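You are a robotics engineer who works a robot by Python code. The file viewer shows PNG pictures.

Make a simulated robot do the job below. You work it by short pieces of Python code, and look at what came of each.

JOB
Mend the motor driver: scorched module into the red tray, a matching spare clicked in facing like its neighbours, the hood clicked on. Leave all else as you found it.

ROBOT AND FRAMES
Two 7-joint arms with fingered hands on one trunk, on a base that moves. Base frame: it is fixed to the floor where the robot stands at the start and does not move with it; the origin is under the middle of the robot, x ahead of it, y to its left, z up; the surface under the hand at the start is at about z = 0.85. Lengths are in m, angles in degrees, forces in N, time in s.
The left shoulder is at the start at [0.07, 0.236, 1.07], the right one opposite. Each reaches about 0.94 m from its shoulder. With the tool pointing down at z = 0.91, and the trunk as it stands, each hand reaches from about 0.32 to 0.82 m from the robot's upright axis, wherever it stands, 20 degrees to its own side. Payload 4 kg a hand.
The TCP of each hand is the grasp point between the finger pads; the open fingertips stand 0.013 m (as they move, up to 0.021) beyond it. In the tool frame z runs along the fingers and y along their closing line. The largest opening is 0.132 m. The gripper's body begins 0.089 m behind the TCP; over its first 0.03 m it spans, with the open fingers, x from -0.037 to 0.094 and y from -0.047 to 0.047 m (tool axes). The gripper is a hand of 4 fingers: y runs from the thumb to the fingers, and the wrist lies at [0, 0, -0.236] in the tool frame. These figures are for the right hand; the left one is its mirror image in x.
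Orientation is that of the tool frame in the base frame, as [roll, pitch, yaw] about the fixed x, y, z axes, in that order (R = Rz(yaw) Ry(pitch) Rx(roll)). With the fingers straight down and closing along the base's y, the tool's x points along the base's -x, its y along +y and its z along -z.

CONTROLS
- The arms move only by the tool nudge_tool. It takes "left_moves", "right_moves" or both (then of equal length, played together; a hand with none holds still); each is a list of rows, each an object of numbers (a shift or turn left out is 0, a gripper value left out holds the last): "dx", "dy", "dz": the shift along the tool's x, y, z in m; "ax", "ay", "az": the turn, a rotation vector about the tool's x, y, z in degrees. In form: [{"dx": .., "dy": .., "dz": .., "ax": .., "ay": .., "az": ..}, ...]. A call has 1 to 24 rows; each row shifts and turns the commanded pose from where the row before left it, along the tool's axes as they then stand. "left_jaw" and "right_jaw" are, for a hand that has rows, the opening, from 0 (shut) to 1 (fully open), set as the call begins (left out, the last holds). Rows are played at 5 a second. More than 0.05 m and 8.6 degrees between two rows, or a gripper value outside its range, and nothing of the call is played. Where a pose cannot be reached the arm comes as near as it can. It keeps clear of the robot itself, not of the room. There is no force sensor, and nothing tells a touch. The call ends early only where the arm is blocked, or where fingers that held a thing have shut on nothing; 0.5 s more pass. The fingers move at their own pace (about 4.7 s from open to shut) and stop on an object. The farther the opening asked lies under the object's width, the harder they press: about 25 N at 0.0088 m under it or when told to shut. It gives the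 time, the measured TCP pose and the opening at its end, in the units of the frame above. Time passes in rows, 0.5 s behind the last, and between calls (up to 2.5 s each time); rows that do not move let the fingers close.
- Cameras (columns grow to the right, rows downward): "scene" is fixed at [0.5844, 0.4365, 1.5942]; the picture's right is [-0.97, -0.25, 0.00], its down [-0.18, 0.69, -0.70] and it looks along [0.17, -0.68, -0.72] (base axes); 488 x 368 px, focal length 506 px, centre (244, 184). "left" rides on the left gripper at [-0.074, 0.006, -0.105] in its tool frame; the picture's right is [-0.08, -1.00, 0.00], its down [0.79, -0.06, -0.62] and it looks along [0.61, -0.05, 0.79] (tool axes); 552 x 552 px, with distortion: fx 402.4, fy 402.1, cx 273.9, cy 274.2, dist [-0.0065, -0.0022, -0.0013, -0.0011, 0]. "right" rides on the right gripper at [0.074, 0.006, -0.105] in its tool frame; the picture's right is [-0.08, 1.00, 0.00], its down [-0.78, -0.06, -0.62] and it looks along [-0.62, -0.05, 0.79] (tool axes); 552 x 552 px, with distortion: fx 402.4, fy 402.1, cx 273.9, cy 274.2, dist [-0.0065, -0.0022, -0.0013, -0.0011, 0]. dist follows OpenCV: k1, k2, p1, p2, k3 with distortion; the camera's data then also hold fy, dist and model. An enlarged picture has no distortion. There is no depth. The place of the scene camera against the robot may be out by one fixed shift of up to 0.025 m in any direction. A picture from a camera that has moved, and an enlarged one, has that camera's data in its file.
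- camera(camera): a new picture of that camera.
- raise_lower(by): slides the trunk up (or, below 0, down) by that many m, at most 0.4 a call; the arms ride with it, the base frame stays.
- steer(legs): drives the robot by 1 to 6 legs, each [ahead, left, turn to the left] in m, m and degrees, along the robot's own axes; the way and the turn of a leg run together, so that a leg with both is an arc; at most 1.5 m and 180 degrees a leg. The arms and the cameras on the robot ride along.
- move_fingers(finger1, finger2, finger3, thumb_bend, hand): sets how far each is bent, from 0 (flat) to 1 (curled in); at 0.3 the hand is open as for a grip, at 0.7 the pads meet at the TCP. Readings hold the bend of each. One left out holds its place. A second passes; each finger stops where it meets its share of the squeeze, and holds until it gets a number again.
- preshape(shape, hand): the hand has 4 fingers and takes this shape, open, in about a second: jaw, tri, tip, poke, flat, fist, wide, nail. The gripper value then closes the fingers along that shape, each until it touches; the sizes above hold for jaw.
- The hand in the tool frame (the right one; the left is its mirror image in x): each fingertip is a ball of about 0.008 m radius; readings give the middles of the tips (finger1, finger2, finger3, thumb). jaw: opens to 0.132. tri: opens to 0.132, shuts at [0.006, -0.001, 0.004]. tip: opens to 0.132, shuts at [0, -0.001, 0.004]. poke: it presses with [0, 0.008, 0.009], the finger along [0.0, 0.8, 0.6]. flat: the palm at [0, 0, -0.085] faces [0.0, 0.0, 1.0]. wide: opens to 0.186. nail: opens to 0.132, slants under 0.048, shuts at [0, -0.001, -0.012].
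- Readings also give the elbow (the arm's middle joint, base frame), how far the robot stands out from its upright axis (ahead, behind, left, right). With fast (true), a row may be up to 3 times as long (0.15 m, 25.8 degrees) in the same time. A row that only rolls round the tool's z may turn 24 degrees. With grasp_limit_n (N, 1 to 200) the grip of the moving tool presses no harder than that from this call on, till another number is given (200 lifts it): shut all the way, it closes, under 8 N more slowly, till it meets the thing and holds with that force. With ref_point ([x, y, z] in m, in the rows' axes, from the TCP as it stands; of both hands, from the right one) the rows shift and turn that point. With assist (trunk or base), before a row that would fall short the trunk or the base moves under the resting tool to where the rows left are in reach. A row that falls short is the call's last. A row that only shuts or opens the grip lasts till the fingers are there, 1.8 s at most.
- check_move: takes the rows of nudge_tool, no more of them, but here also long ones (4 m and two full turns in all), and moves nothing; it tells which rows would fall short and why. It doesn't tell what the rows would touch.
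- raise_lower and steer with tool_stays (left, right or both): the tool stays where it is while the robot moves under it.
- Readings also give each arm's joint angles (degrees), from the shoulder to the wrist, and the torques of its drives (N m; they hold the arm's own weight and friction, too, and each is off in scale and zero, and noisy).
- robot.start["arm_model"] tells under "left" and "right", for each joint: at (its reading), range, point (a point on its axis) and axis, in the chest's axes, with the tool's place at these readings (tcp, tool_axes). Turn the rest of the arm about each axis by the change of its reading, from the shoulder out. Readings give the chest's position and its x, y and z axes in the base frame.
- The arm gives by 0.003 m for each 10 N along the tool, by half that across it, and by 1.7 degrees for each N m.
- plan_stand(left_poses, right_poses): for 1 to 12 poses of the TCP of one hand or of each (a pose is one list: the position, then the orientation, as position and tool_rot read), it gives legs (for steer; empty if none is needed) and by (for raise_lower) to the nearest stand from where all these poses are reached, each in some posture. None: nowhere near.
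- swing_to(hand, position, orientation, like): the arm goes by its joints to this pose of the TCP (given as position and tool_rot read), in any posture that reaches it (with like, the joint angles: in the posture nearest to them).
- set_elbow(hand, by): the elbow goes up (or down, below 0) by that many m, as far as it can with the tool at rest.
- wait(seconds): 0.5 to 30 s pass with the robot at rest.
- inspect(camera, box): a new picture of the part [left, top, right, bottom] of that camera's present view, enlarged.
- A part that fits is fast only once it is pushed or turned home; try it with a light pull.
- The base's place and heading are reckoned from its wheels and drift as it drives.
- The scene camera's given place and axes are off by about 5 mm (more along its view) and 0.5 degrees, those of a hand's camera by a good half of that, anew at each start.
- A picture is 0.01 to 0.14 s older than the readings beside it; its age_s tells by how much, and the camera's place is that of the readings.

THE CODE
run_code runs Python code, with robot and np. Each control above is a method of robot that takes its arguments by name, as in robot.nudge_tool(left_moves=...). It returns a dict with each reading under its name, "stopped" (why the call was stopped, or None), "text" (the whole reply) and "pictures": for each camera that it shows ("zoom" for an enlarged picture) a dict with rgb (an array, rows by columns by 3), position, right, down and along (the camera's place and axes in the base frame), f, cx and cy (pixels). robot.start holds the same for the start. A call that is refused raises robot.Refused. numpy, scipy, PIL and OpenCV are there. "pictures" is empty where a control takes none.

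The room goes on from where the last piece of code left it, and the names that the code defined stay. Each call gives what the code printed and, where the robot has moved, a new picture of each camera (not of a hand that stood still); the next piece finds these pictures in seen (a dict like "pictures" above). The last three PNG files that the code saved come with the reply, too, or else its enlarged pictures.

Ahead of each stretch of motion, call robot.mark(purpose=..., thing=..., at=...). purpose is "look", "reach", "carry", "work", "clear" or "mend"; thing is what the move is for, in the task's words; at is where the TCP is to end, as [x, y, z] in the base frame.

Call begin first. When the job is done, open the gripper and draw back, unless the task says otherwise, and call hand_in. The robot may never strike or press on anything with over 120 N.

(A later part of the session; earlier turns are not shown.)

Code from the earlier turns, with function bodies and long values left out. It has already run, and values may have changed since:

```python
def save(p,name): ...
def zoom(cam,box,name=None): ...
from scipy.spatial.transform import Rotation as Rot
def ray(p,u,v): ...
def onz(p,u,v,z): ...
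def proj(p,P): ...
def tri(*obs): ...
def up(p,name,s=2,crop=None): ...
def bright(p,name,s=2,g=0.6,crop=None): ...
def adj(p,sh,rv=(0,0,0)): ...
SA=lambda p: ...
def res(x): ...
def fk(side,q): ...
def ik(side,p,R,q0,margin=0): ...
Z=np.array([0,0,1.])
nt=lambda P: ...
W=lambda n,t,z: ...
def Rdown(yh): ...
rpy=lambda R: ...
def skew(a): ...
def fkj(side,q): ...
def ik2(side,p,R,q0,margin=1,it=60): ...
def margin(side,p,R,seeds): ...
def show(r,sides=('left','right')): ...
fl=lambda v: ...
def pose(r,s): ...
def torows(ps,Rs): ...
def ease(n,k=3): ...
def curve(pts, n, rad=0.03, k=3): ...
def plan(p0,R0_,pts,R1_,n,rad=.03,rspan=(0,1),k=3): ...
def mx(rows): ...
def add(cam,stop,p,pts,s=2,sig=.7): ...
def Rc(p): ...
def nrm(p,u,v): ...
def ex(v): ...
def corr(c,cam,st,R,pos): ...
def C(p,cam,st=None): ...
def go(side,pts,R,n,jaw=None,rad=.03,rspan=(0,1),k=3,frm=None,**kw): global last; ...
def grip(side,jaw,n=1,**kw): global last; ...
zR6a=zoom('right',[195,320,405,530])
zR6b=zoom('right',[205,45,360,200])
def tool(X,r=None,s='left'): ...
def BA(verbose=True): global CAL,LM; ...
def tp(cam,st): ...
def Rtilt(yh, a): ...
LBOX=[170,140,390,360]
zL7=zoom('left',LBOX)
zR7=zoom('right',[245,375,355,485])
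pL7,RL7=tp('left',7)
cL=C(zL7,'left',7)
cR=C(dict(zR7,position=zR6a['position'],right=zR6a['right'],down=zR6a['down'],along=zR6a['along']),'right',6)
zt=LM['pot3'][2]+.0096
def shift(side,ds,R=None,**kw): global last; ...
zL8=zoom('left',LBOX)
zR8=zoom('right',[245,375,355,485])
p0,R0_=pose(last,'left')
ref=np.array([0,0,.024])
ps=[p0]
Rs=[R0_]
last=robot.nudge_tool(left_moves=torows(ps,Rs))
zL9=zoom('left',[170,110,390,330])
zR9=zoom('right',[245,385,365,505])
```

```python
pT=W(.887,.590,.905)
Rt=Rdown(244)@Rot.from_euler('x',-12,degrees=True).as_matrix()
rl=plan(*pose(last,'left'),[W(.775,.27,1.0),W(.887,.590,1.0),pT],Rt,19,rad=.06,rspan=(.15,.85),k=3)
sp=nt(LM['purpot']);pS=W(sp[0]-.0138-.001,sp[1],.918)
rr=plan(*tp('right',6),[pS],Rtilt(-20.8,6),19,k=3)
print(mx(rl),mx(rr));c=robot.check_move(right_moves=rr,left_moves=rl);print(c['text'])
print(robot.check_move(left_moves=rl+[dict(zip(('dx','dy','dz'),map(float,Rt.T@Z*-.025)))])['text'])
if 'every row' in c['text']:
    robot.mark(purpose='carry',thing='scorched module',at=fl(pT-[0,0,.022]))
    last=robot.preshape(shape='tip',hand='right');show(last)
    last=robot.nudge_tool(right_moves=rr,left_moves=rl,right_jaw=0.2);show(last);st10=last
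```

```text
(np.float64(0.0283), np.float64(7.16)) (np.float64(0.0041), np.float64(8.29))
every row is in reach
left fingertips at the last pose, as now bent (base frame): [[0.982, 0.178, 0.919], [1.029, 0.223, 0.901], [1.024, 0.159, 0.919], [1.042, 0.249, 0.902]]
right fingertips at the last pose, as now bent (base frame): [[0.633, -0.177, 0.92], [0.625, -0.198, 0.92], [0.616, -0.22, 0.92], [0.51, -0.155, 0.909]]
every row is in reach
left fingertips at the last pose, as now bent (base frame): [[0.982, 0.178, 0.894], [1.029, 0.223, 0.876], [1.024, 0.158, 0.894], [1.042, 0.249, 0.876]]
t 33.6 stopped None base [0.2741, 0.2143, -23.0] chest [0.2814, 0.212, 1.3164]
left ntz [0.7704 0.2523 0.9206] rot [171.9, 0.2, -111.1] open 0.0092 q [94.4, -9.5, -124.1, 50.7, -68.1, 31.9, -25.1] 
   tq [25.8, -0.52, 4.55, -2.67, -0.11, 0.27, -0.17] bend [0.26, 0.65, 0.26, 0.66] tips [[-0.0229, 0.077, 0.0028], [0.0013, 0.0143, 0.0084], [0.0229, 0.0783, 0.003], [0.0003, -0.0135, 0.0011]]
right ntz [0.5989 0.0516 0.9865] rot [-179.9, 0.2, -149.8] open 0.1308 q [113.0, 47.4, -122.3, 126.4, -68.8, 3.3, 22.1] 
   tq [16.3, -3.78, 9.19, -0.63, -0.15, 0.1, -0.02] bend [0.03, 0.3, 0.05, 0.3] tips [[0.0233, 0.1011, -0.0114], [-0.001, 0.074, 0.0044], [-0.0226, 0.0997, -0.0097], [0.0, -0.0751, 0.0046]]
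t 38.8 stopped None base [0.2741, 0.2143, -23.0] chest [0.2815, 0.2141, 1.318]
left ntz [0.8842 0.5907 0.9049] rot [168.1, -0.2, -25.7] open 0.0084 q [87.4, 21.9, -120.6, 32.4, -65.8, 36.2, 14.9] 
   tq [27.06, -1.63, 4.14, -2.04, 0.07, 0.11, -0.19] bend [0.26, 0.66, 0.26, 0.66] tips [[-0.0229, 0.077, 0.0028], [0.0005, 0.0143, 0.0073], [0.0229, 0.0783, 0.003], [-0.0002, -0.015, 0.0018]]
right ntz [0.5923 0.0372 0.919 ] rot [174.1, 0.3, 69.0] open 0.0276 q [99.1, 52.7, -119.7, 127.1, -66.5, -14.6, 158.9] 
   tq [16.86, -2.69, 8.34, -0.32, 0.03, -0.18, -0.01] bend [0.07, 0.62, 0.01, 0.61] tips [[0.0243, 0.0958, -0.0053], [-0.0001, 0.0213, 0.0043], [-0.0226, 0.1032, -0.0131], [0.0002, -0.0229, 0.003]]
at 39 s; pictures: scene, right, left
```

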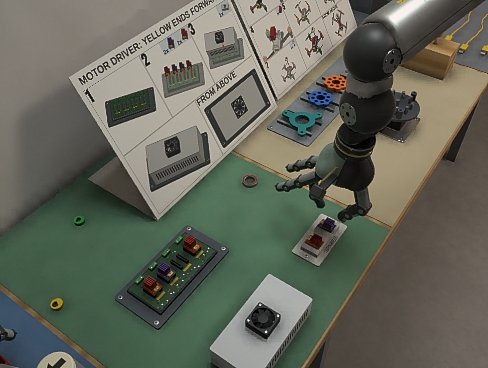

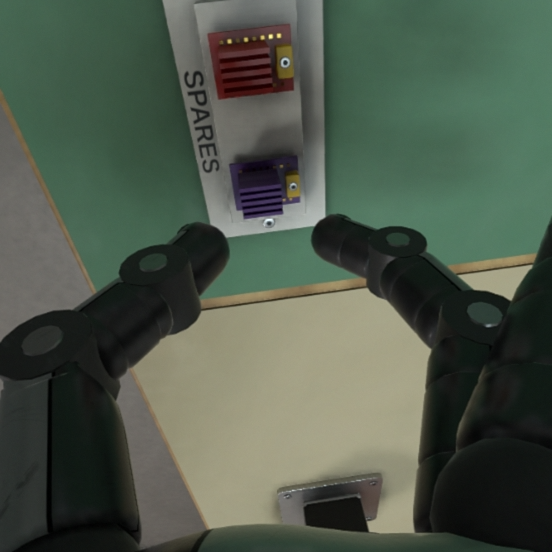

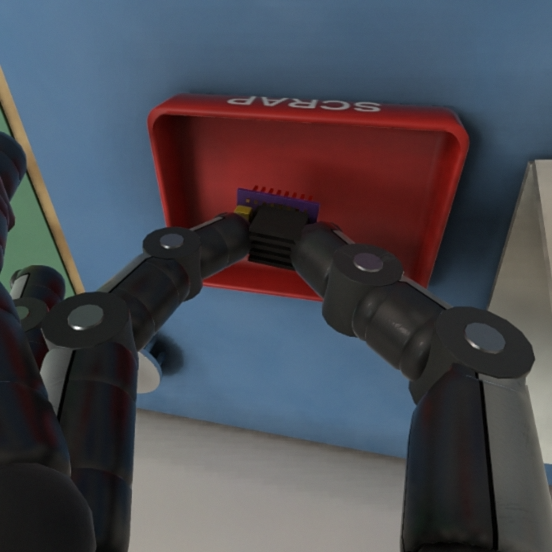

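```python
R10=seen['right'];L10=seen['left']
zR10=zoom('right',[160,40,400,280]);bright(zR10,'a.png',g=.5)
zL10=zoom('left',[170,110,390,330]);bright(zL10,'b.png',g=.45)
zS10=zoom('scene',[150,235,210,280]);bright(zS10,'c.png',g=.5)
c=C(L10,'left');print([nt(onz(c,u,v,.876)) for u,v in[(146,108),(472,131),(428,305)]], nt(onz(c,140,368,.875)))
```

```text
[array([0.8531, 0.5382, 0.876 ]), array([0.8544, 0.6437, 0.876 ]), array([0.9241, 0.6462, 0.876 ])] [0.9995 0.5025 0.875 ]
at 39 s; pictures: a.png, b.png, c.png
```

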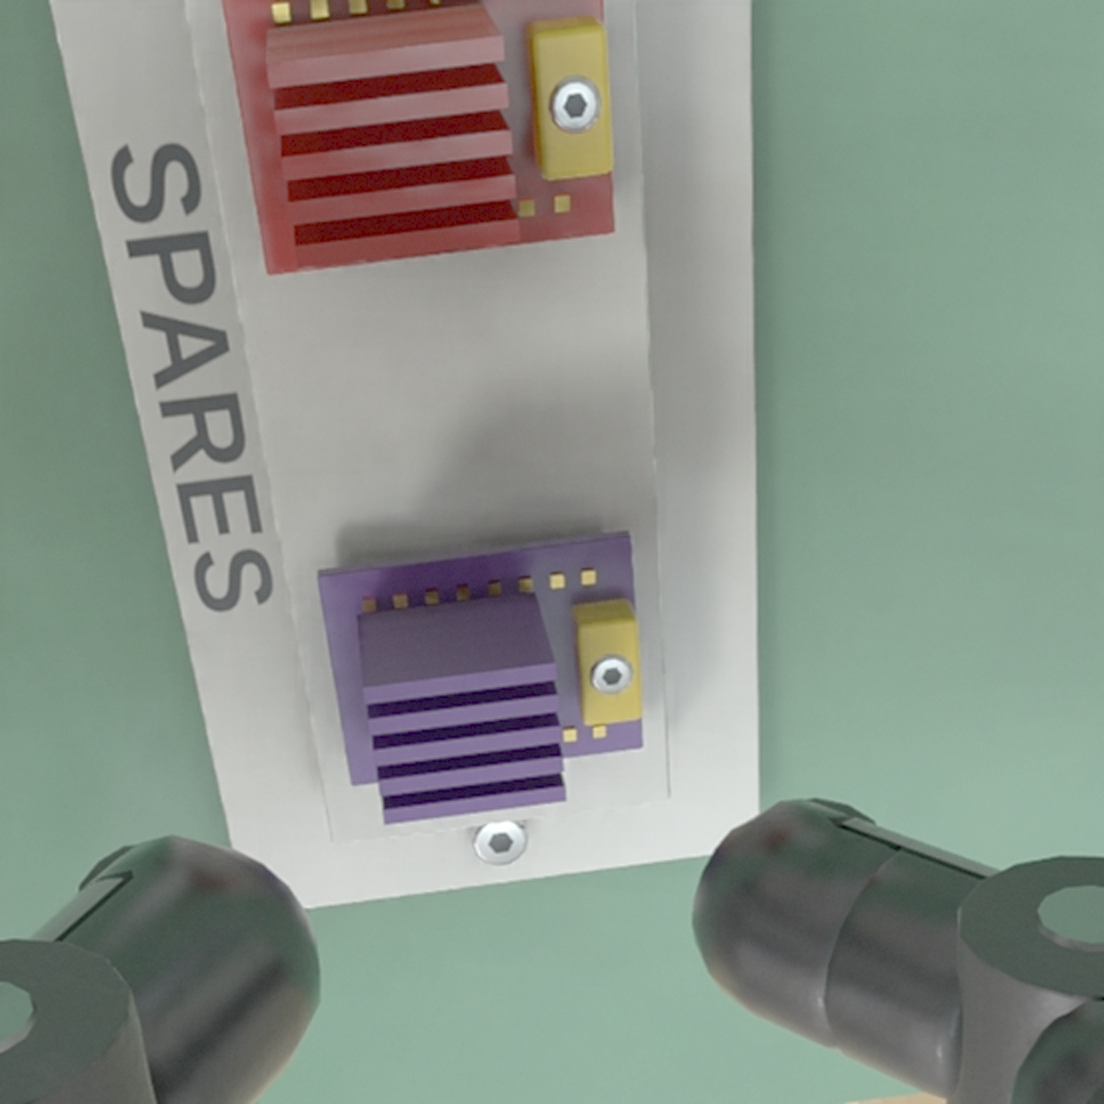

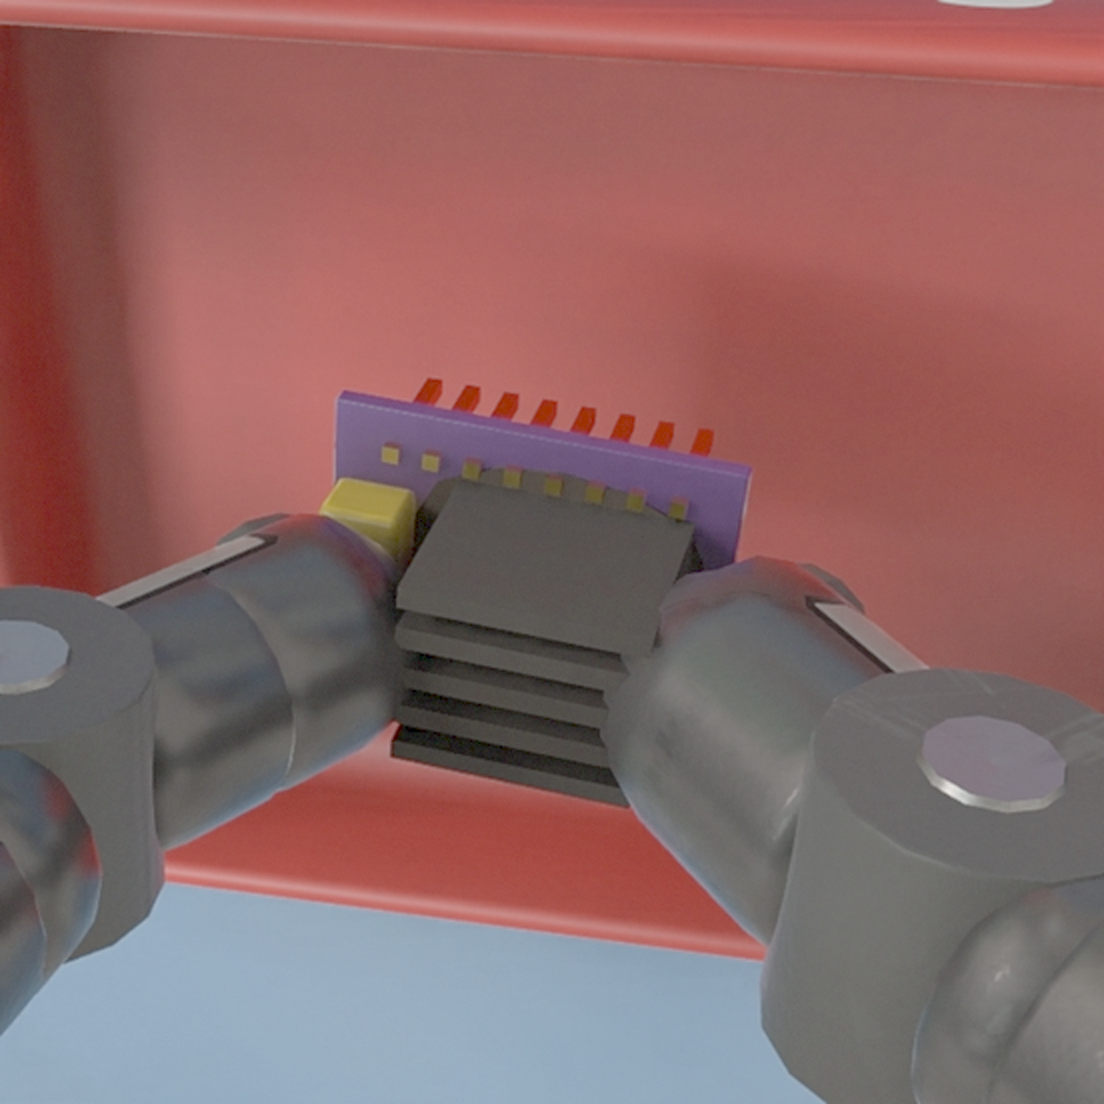

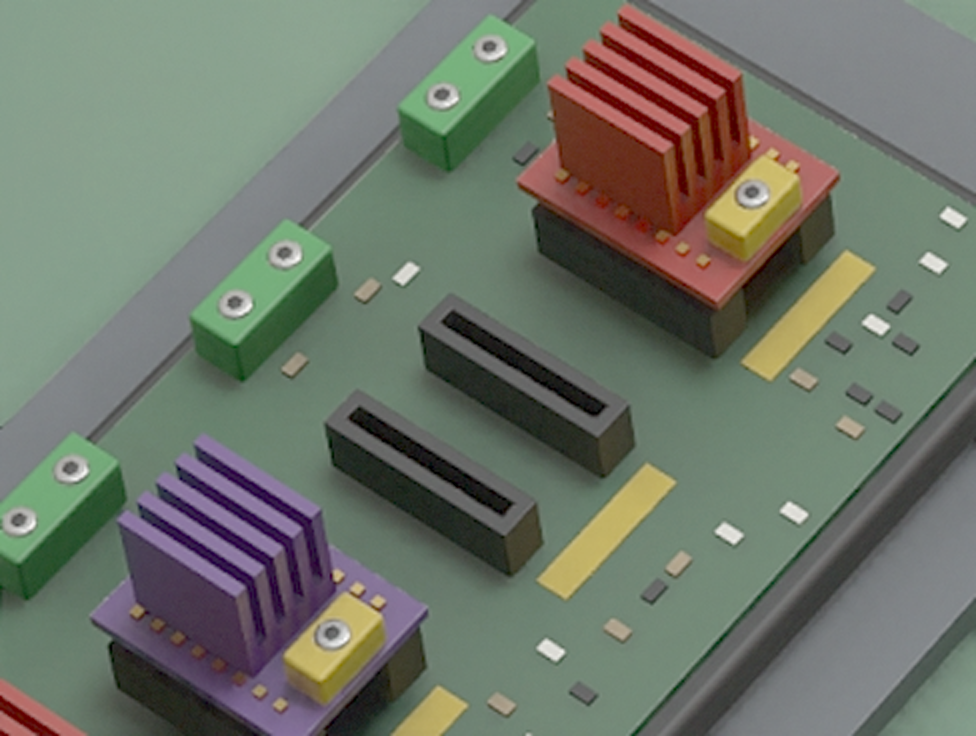

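```python
add('right',6,zR6b,dict(pp1=(145,461),pp2=(408,178),pp3=(603,398),pp4=(342,659)))
add('right',10,zR10,dict(pp4=(630,537),pp3=(318,575),pp2=(351,786),pp1=(642,747),purpot=(611,676),redpot=(576,105),spscrew2=(500,843),pcb1=(615,232),pcb2=(267,274)))
add('scene',10,zS10,dict(t3=(18,520),t4=(71,468),t5=(235,303),t6=(284,253),t7=(442,95),t8=(490,47),pot4=(751,192),pot2=(332,633)))
BA()
pR10,RR10=tp('right',10);print(nt(pR10),rpy(RR10))
for n in('pp1','pp2','pp3','pp4','purpot','pot2','pot3','pot4'):print(n,nt(LM[n]))
c=C(zR10,'right',10);zt=LM['purpot'][2]+.0096
q=[nt(onz(c,u/2,v/2,zt)) for u,v in[(362,686),(554,663),(566,799),(384,823)]];print(q);HSs=np.mean(q,0);print('HS',HSs)
print([proj(c,pR10+RR10@np.array(last['right_fingertips'][i]))*2 for i in(1,3)])
for n,(u,v) in dict(F=(810,914),T=(186,969)).items():
    o,d=ray(c,u/2,v/2);o=RR10.T@(o-pR10);d=RR10.T@d;print(n,o+d*(0-o[0])/d[0])
```

```text
cost 28.360776745709252 {'scene': array([ 0.0185, -0.0018,  0.0064, -0.0086, -0.0043,  0.0028]), 'right': array([ 0.0013,  0.0014, -0.0002,  0.0037, -0.0028,  0.0089]), 'left': array([-0.001 , -0.0001,  0.0024, -0.0029,  0.0022, -0.0016]), 'odo': array([-0.0039, -0.004 ,  0.0028]), 'larm': array([-0.0003, -0.    , -0.0002])}
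big []
[0.5918 0.0376 0.9188] [174.0954   0.1591  68.9642]
pp1 [0.6088 0.0266 0.8689]
pp2 [0.5809 0.0266 0.8691]
pp3 [0.5811 0.0473 0.8684]
pp4 [0.6088 0.0473 0.8689]
purpot [0.6057 0.0368 0.8741]
pot2 [0.7544 0.2863 0.8819]
pot3 [0.7543 0.2524 0.8819]
pot4 [0.7542 0.2184 0.8819]
[array([0.5839, 0.0436, 0.8837]), array([0.5999, 0.0434, 0.8837]), array([0.5999, 0.0305, 0.8837]), array([0.584 , 0.0306, 0.8837])]
HS [0.5919 0.037  0.8837]
[array([804.0183, 915.9011]), array([185.8486, 967.8527])]
F [0.     0.0217 0.0043]
T [ 0.     -0.023   0.0032]
at 39 s; pictures: none, as the robot has not moved
```

```python
p0,R0_=pose(last,'left');pT=p0+W(.002,0,-.0235)
pS=W(.5916,.0370,.8834)
robot.mark(purpose='carry',thing='scorched module',at=fl(pT))
rl=plan(p0,R0_,[pT],R0_,5);rr=plan(pR10,RR10,[pS],Rtilt(-20.8,6),5)
last=robot.nudge_tool(right_moves=rr,left_moves=rl);show(last);st11=last
zL11=zoom('left',[170,110,390,330])
robot.mark(purpose='clear',thing='scorched module',at=fl(pT))
grip('left',0.24)
zR11=zoom('right',[160,70,400,310]);bright(zR11,'a.png',g=.5)
zL11b=zoom('left',[170,110,390,330])
bright({'rgb':np.hstack([zL11['rgb'],zL11b['rgb']])},'b.png',s=1,g=.5)
zS11=zoom('scene',[290,190,370,250]);bright(zS11,'c.png',g=.5)
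```

```text
t 40.3 stopped None base [0.2741, 0.2143, -23.0] chest [0.2815, 0.2136, 1.318]
left ntz [0.8872 0.5904 0.8812] rot [168.0, 0.0, -25.8] open 0.0083 q [84.1, 17.5, -126.8, 24.9, -61.8, 43.1, 15.6] 
   tq [27.62, -0.41, 2.75, -2.53, 0.11, 0.29, -0.16] bend [0.26, 0.66, 0.26, 0.66] tips [[-0.0229, 0.077, 0.0028], [0.0005, 0.0143, 0.0073], [0.0229, 0.0783, 0.003], [0.0, -0.0148, 0.0027]]
right ntz [0.5931 0.0361 0.8821] rot [173.8, -0.2, 69.5] open 0.0276 q [94.1, 52.1, -120.8, 123.8, -62.4, -18.6, 155.0] 
   tq [17.16, -1.63, 8.85, 1.42, -0.13, -0.23, -0.06] bend [0.07, 0.62, 0.01, 0.61] tips [[0.0243, 0.0958, -0.0053], [-0.0001, 0.0213, 0.0043], [-0.0226, 0.1032, -0.0131], [0.0002, -0.0229, 0.003]]
t 42.0 stopped None base [0.2741, 0.2143, -23.0] chest [0.2816, 0.2138, 1.318]
left ntz [0.8868 0.5908 0.8811] rot [168.0, 0.0, -25.8] open 0.0322 q [84.1, 17.7, -126.4, 25.1, -62.0, 42.8, 15.6] 
   tq [27.87, -1.24, 2.5, -2.95, 0.2, 0.41, -0.17] bend [0.02, 0.6, 0.02, 0.6] tips [[-0.023, 0.1025, -0.0121], [0.0001, 0.023, 0.0047], [0.0229, 0.1024, -0.0115], [0.0003, -0.0257, 0.0029]]
at 42 s; pictures: scene, right, left, a.png, b.png, c.png
```

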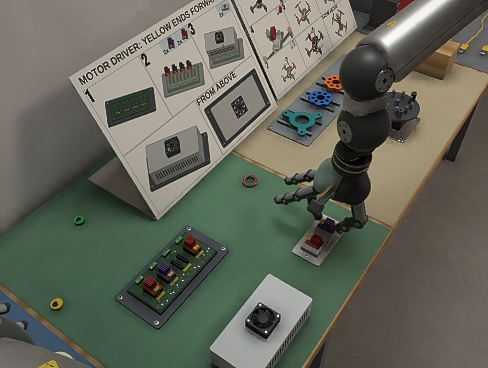

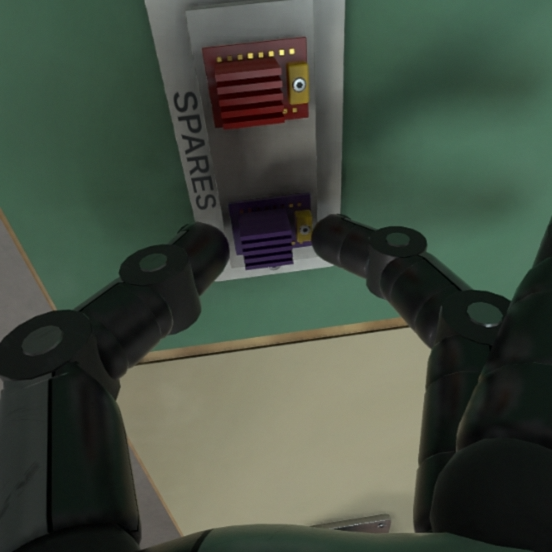

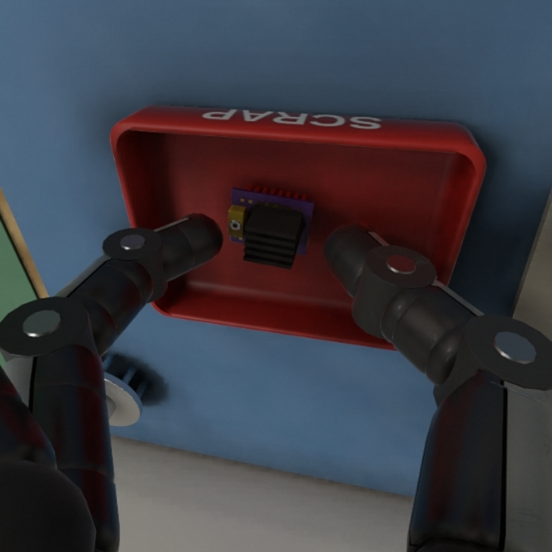

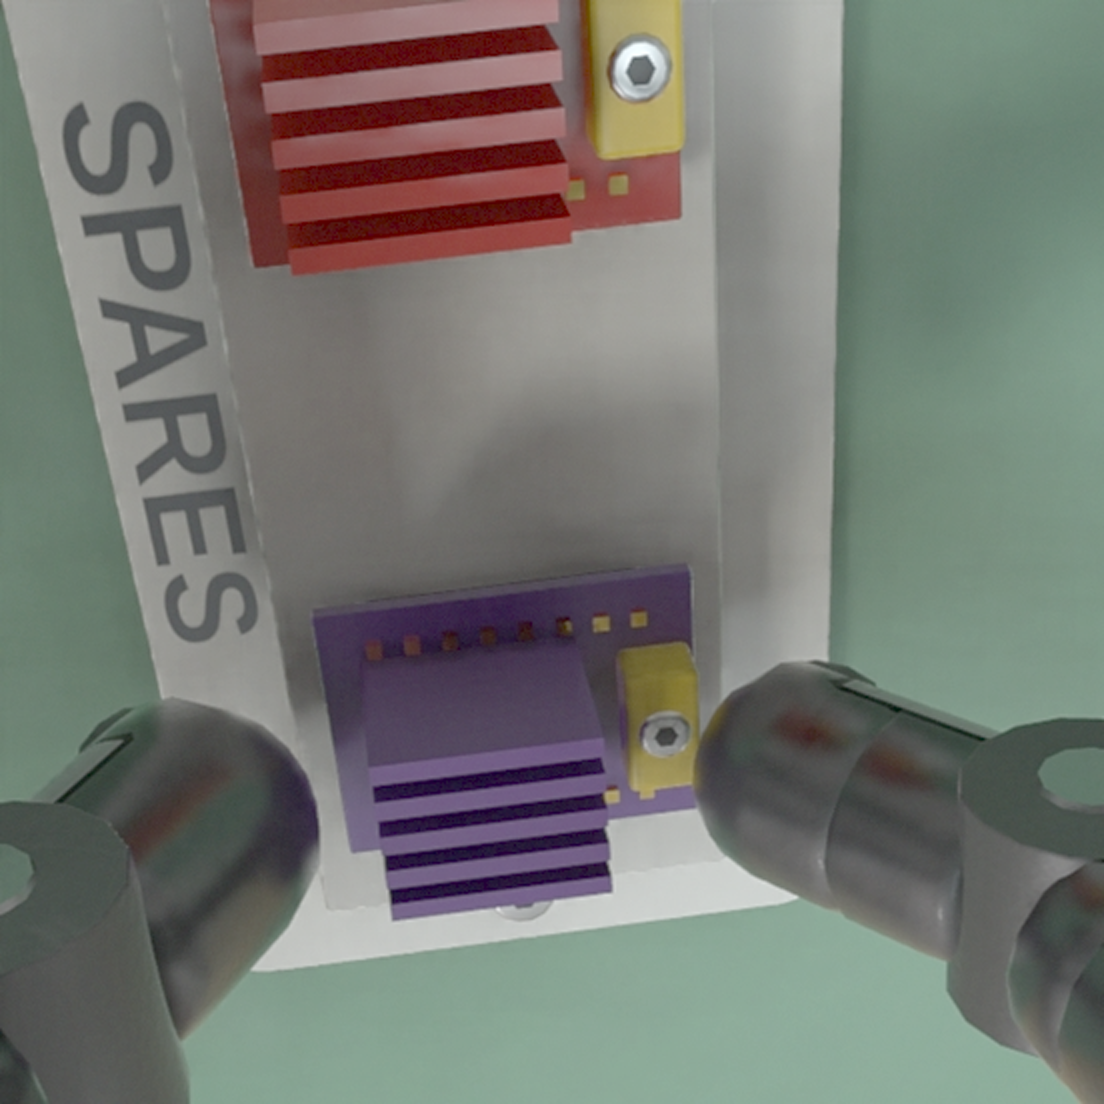

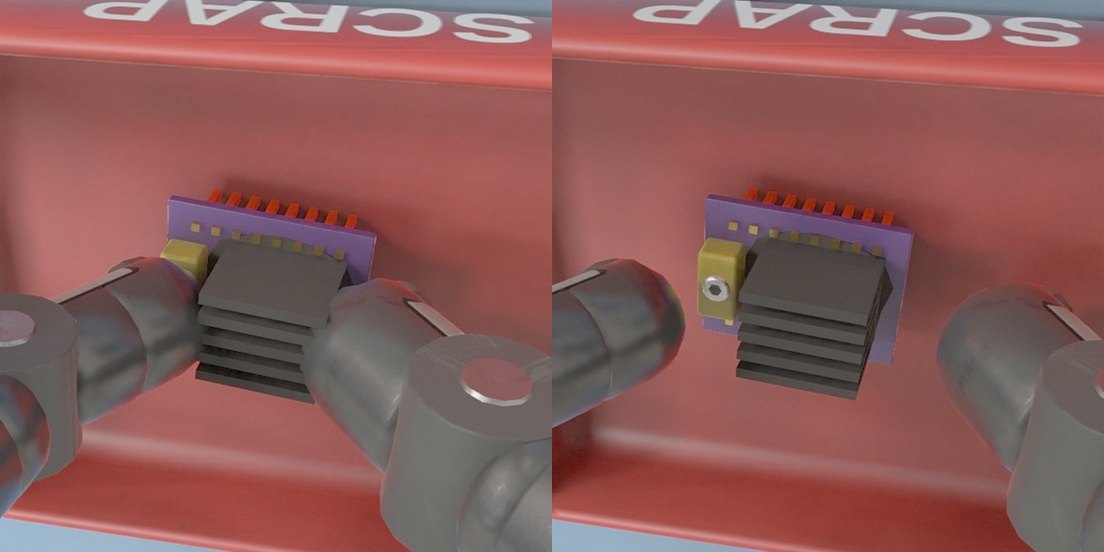

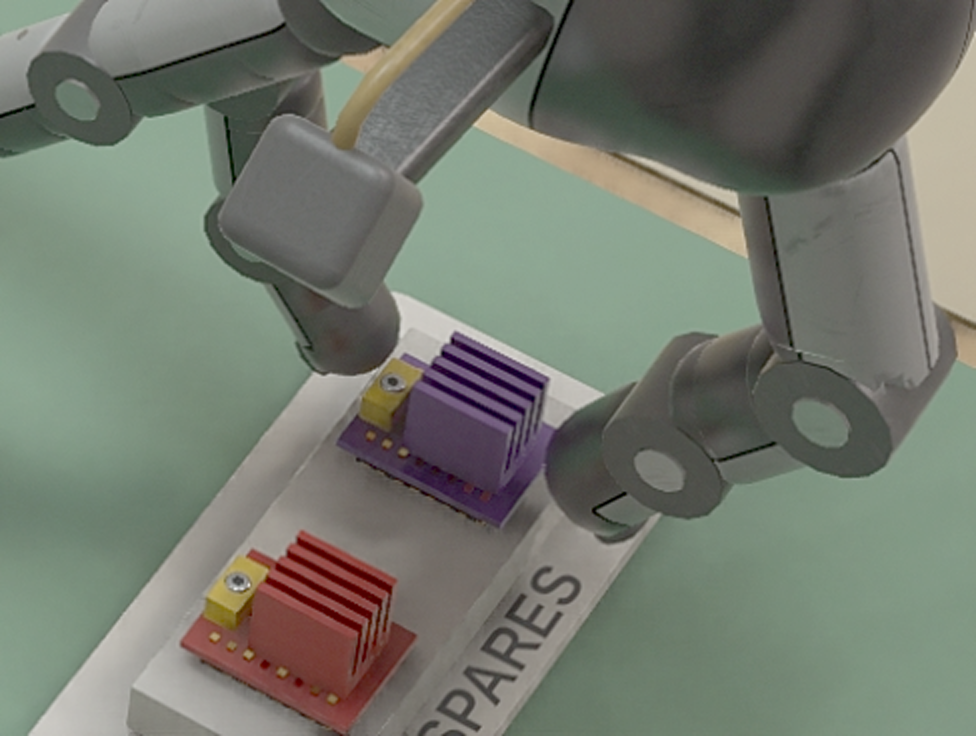

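```python
add('right',11,zR11,dict(pp4=(690,573),pp3=(313,617),pp2=(350,855),purpot=(665,736),redpot=(640,69),pcb1=(682,218),pcb2=(254,267)))
BA(False)
pR11,RR11=tp('right',11);print(nt(pR11),rpy(RR11))
c=C(zR11,'right',11);zt=LM['purpot'][2]+.0096
q=[nt(onz(c,u/2,v/2,zt)) for u,v in[(370,767),(601,738),(612,891),(392,919)]];print(q);HSs=np.mean(q,0);print('HS',HSs)
print('F',nt(pR11+RR11@[0,.0217,.0043]),'T',nt(pR11+RR11@[0,-.023,.0032]))
cs=C(zS11,'scene')
for n,a,b in[('F',(c,810/2,776/2),(cs,351/2,326/2)),('T',(c,186/2,831/2),(cs,606/2,474/2))]:
    X,e=tri(a,b);print(n,nt(X),e)
p0,R0_=pose(last,'left');pLw=W(.74,.53,1.03)
rl=plan(p0,R0_,[p0+[0,0,.15],pLw],Rdown(165),16,rad=.05,rspan=(.35,1))
print(mx(rl),robot.check_move(left_moves=rl)['text'])
```

```text
[0.5928 0.0362 0.8841] [173.6796  -0.2781  69.4576]
[array([0.5841, 0.0431, 0.8837]), array([0.5998, 0.043 , 0.8837]), array([0.5999, 0.0301, 0.8837]), array([0.584 , 0.0302, 0.8837])]
HS [0.592  0.0366 0.8837]
F [0.6149 0.0364 0.8822] T [0.5703 0.0362 0.8784]
F [0.6156 0.0329 0.877 ] [0.0005, 0.0005]
T [0.5702 0.0363 0.8777] [0.0003, 0.0003]
(np.float64(0.0207), np.float64(8.79)) every row is in reach
left fingertips at the last pose, as now bent (base frame): [[0.786, 0.281, 1.042], [0.856, 0.239, 1.025], [0.775, 0.237, 1.042], [0.904, 0.226, 1.027]]
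at 42 s; pictures: scene
```

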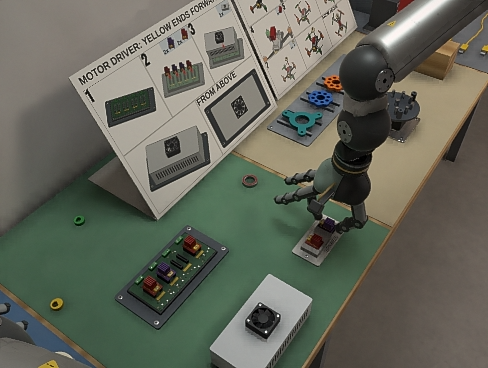

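```python
pLw=W(.73,.55,1.03)
rl=plan(p0,R0_,[p0+[0,0,.15],pLw],Rdown(165),16,rad=.05,rspan=(.28,1))
rr=[dict(zip(('dx','dy','dz'),map(float,RR11.T@W(-.0012,.0004,-.0012))))]+[{'dz':0.}]*15
print(mx(rl))
robot.mark(purpose='clear',thing='red tray',at=fl(pLw))
last=robot.nudge_tool(right_moves=rr,left_moves=rl);show(last)
robot.mark(purpose='reach',thing='matching spare',at=fl(pS))
zR12a=zoom('right',[160,70,400,310])
grip('right',0.0,grasp_limit_n=10);st12=last
zR12=zoom('right',[160,70,400,310]);bright(zR12,'a.png',g=.5)
zS12=zoom('scene',[290,190,370,250]);bright(zS12,'c.png',g=.5)
```

```text
(np.float64(0.0209), np.float64(7.93))
t 46.3 stopped None base [0.2741, 0.2143, -23.0] chest [0.281, 0.2142, 1.3185]
left ntz [0.7291 0.548  1.0288] rot [-179.8, -0.2, -104.8] open 0.0321 q [117.6, 41.9, -125.8, 102.8, -69.1, 15.7, -24.3] 
   tq [20.23, -5.16, 6.05, -1.69, 0.03, 0.21, -0.15] bend [0.02, 0.6, 0.02, 0.6] tips [[-0.023, 0.1025, -0.0121], [0.0001, 0.023, 0.0047], [0.0229, 0.1024, -0.0115], [0.0003, -0.0257, 0.0029]]
right ntz [0.5915 0.0373 0.8823] rot [173.8, -0.2, 69.5] open 0.0276 q [94.9, 51.8, -122.2, 123.7, -61.4, -18.5, 154.9] 
   tq [16.41, -1.86, 8.97, 1.33, 0.05, -0.16, -0.07] bend [0.07, 0.62, 0.01, 0.61] tips [[0.0243, 0.0958, -0.0053], [-0.0001, 0.0213, 0.0043], [-0.0226, 0.1032, -0.0131], [0.0002, -0.0229, 0.003]]
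t 47.8 stopped None base [0.2741, 0.2143, -23.0] chest [0.2811, 0.2143, 1.3185]
right ntz [0.5932 0.0367 0.8835] rot [173.7, -0.1, 69.4] open 0.0168 q [95.0, 51.8, -122.2, 123.8, -61.4, -18.6, 154.9] 
   tq [14.69, -0.68, 7.04, 1.57, -0.19, 0.26, -0.06] bend [0.09, 0.65, 0.11, 0.66] tips [[0.023, 0.095, -0.0056], [-0.0003, 0.0159, 0.0043], [-0.0225, 0.0941, -0.005], [0.0004, -0.0145, 0.0038]]
at 48 s; pictures: scene, right, left, a.png, c.png
```

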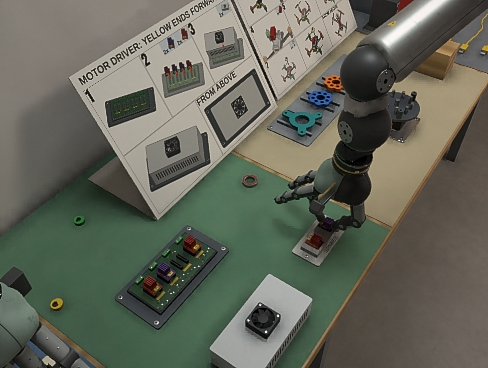

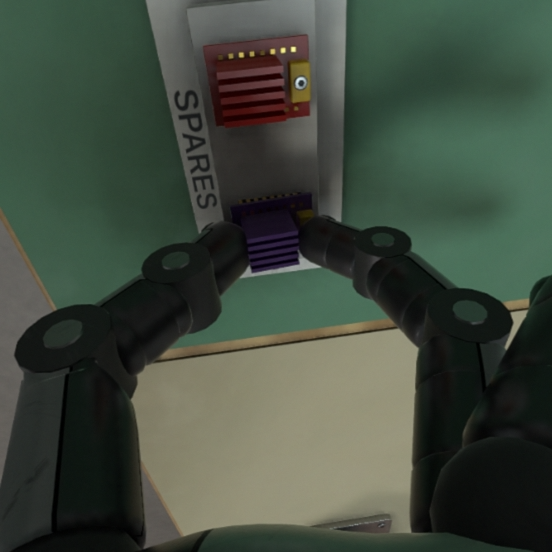

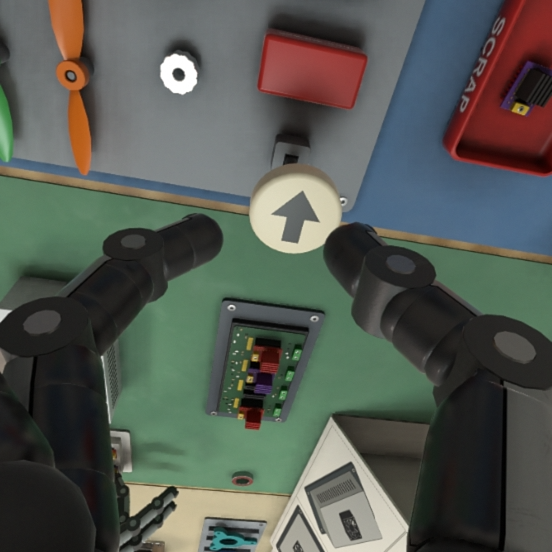

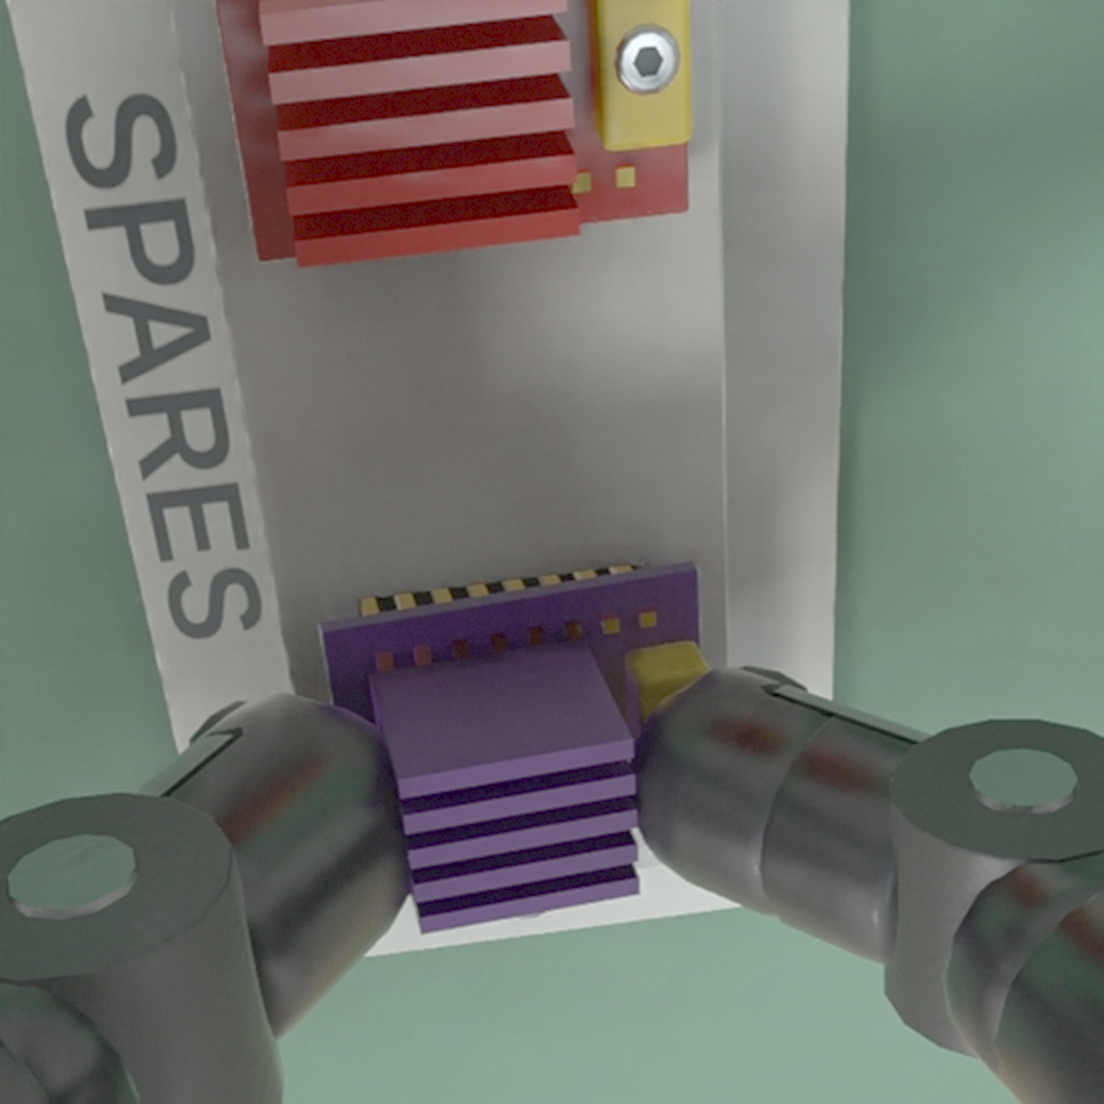

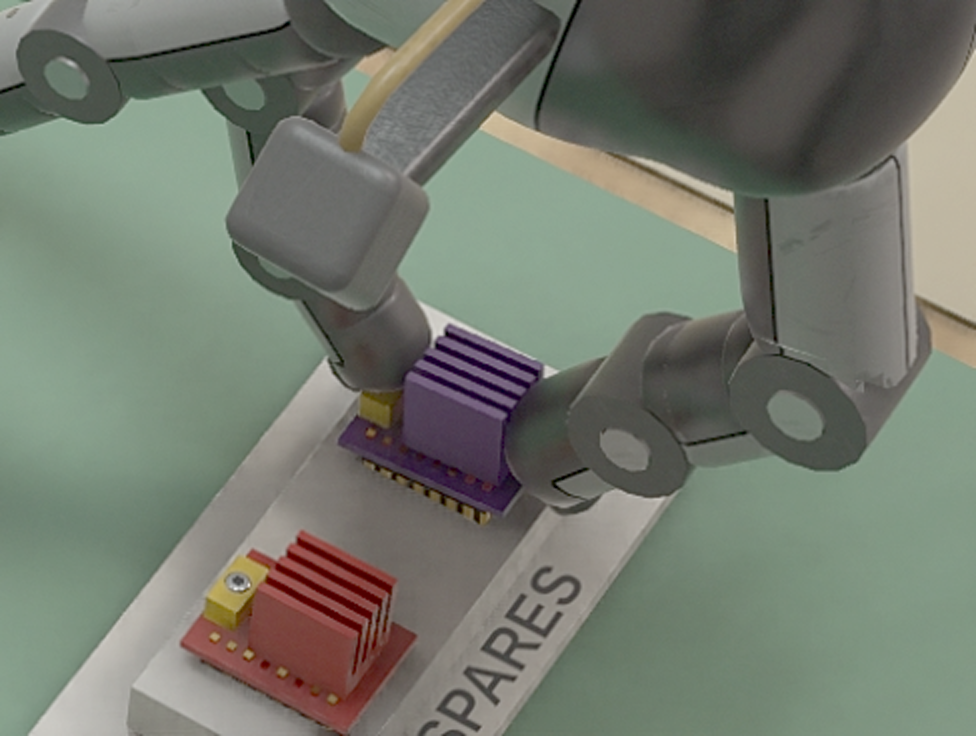

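```python
L12=seen['left']
zL12=zoom('left',[195,290,335,435]);bright(zL12,'b.png',g=.5)
robot.mark(purpose='carry',thing='matching spare',at=fl(W(.769,.2524,.892)))
shift('right',[(0,0,d) for d in(.002,.003,.004,.007,.009,.007)],R=RR11);st13=last
MBOX=[215,170,335,290]
zR13=zoom('right',MBOX);bright(zR13,'a.png',g=.45)
zS13=zoom('scene',[295,185,365,240]);bright(zS13,'c.png',g=.5)
```

```text
t 49.4 stopped None base [0.2741, 0.2143, -23.0] chest [0.2827, 0.2137, 1.3168]
right ntz [0.5914 0.038  0.9131] rot [173.9, -0.2, 69.5] open 0.0156 q [98.4, 53.0, -120.2, 126.8, -65.4, -15.5, 157.4] 
   tq [16.46, -2.71, 8.75, 1.22, -0.09, -0.21, 0.03] bend [0.27, 0.65, 0.27, 0.66] tips [[0.0228, 0.0767, 0.0037], [-0.0003, 0.0159, 0.0043], [-0.023, 0.0775, 0.0043], [-0.0002, -0.0139, 0.0025]]
at 49 s; pictures: scene, right, b.png, a.png, c.png
```

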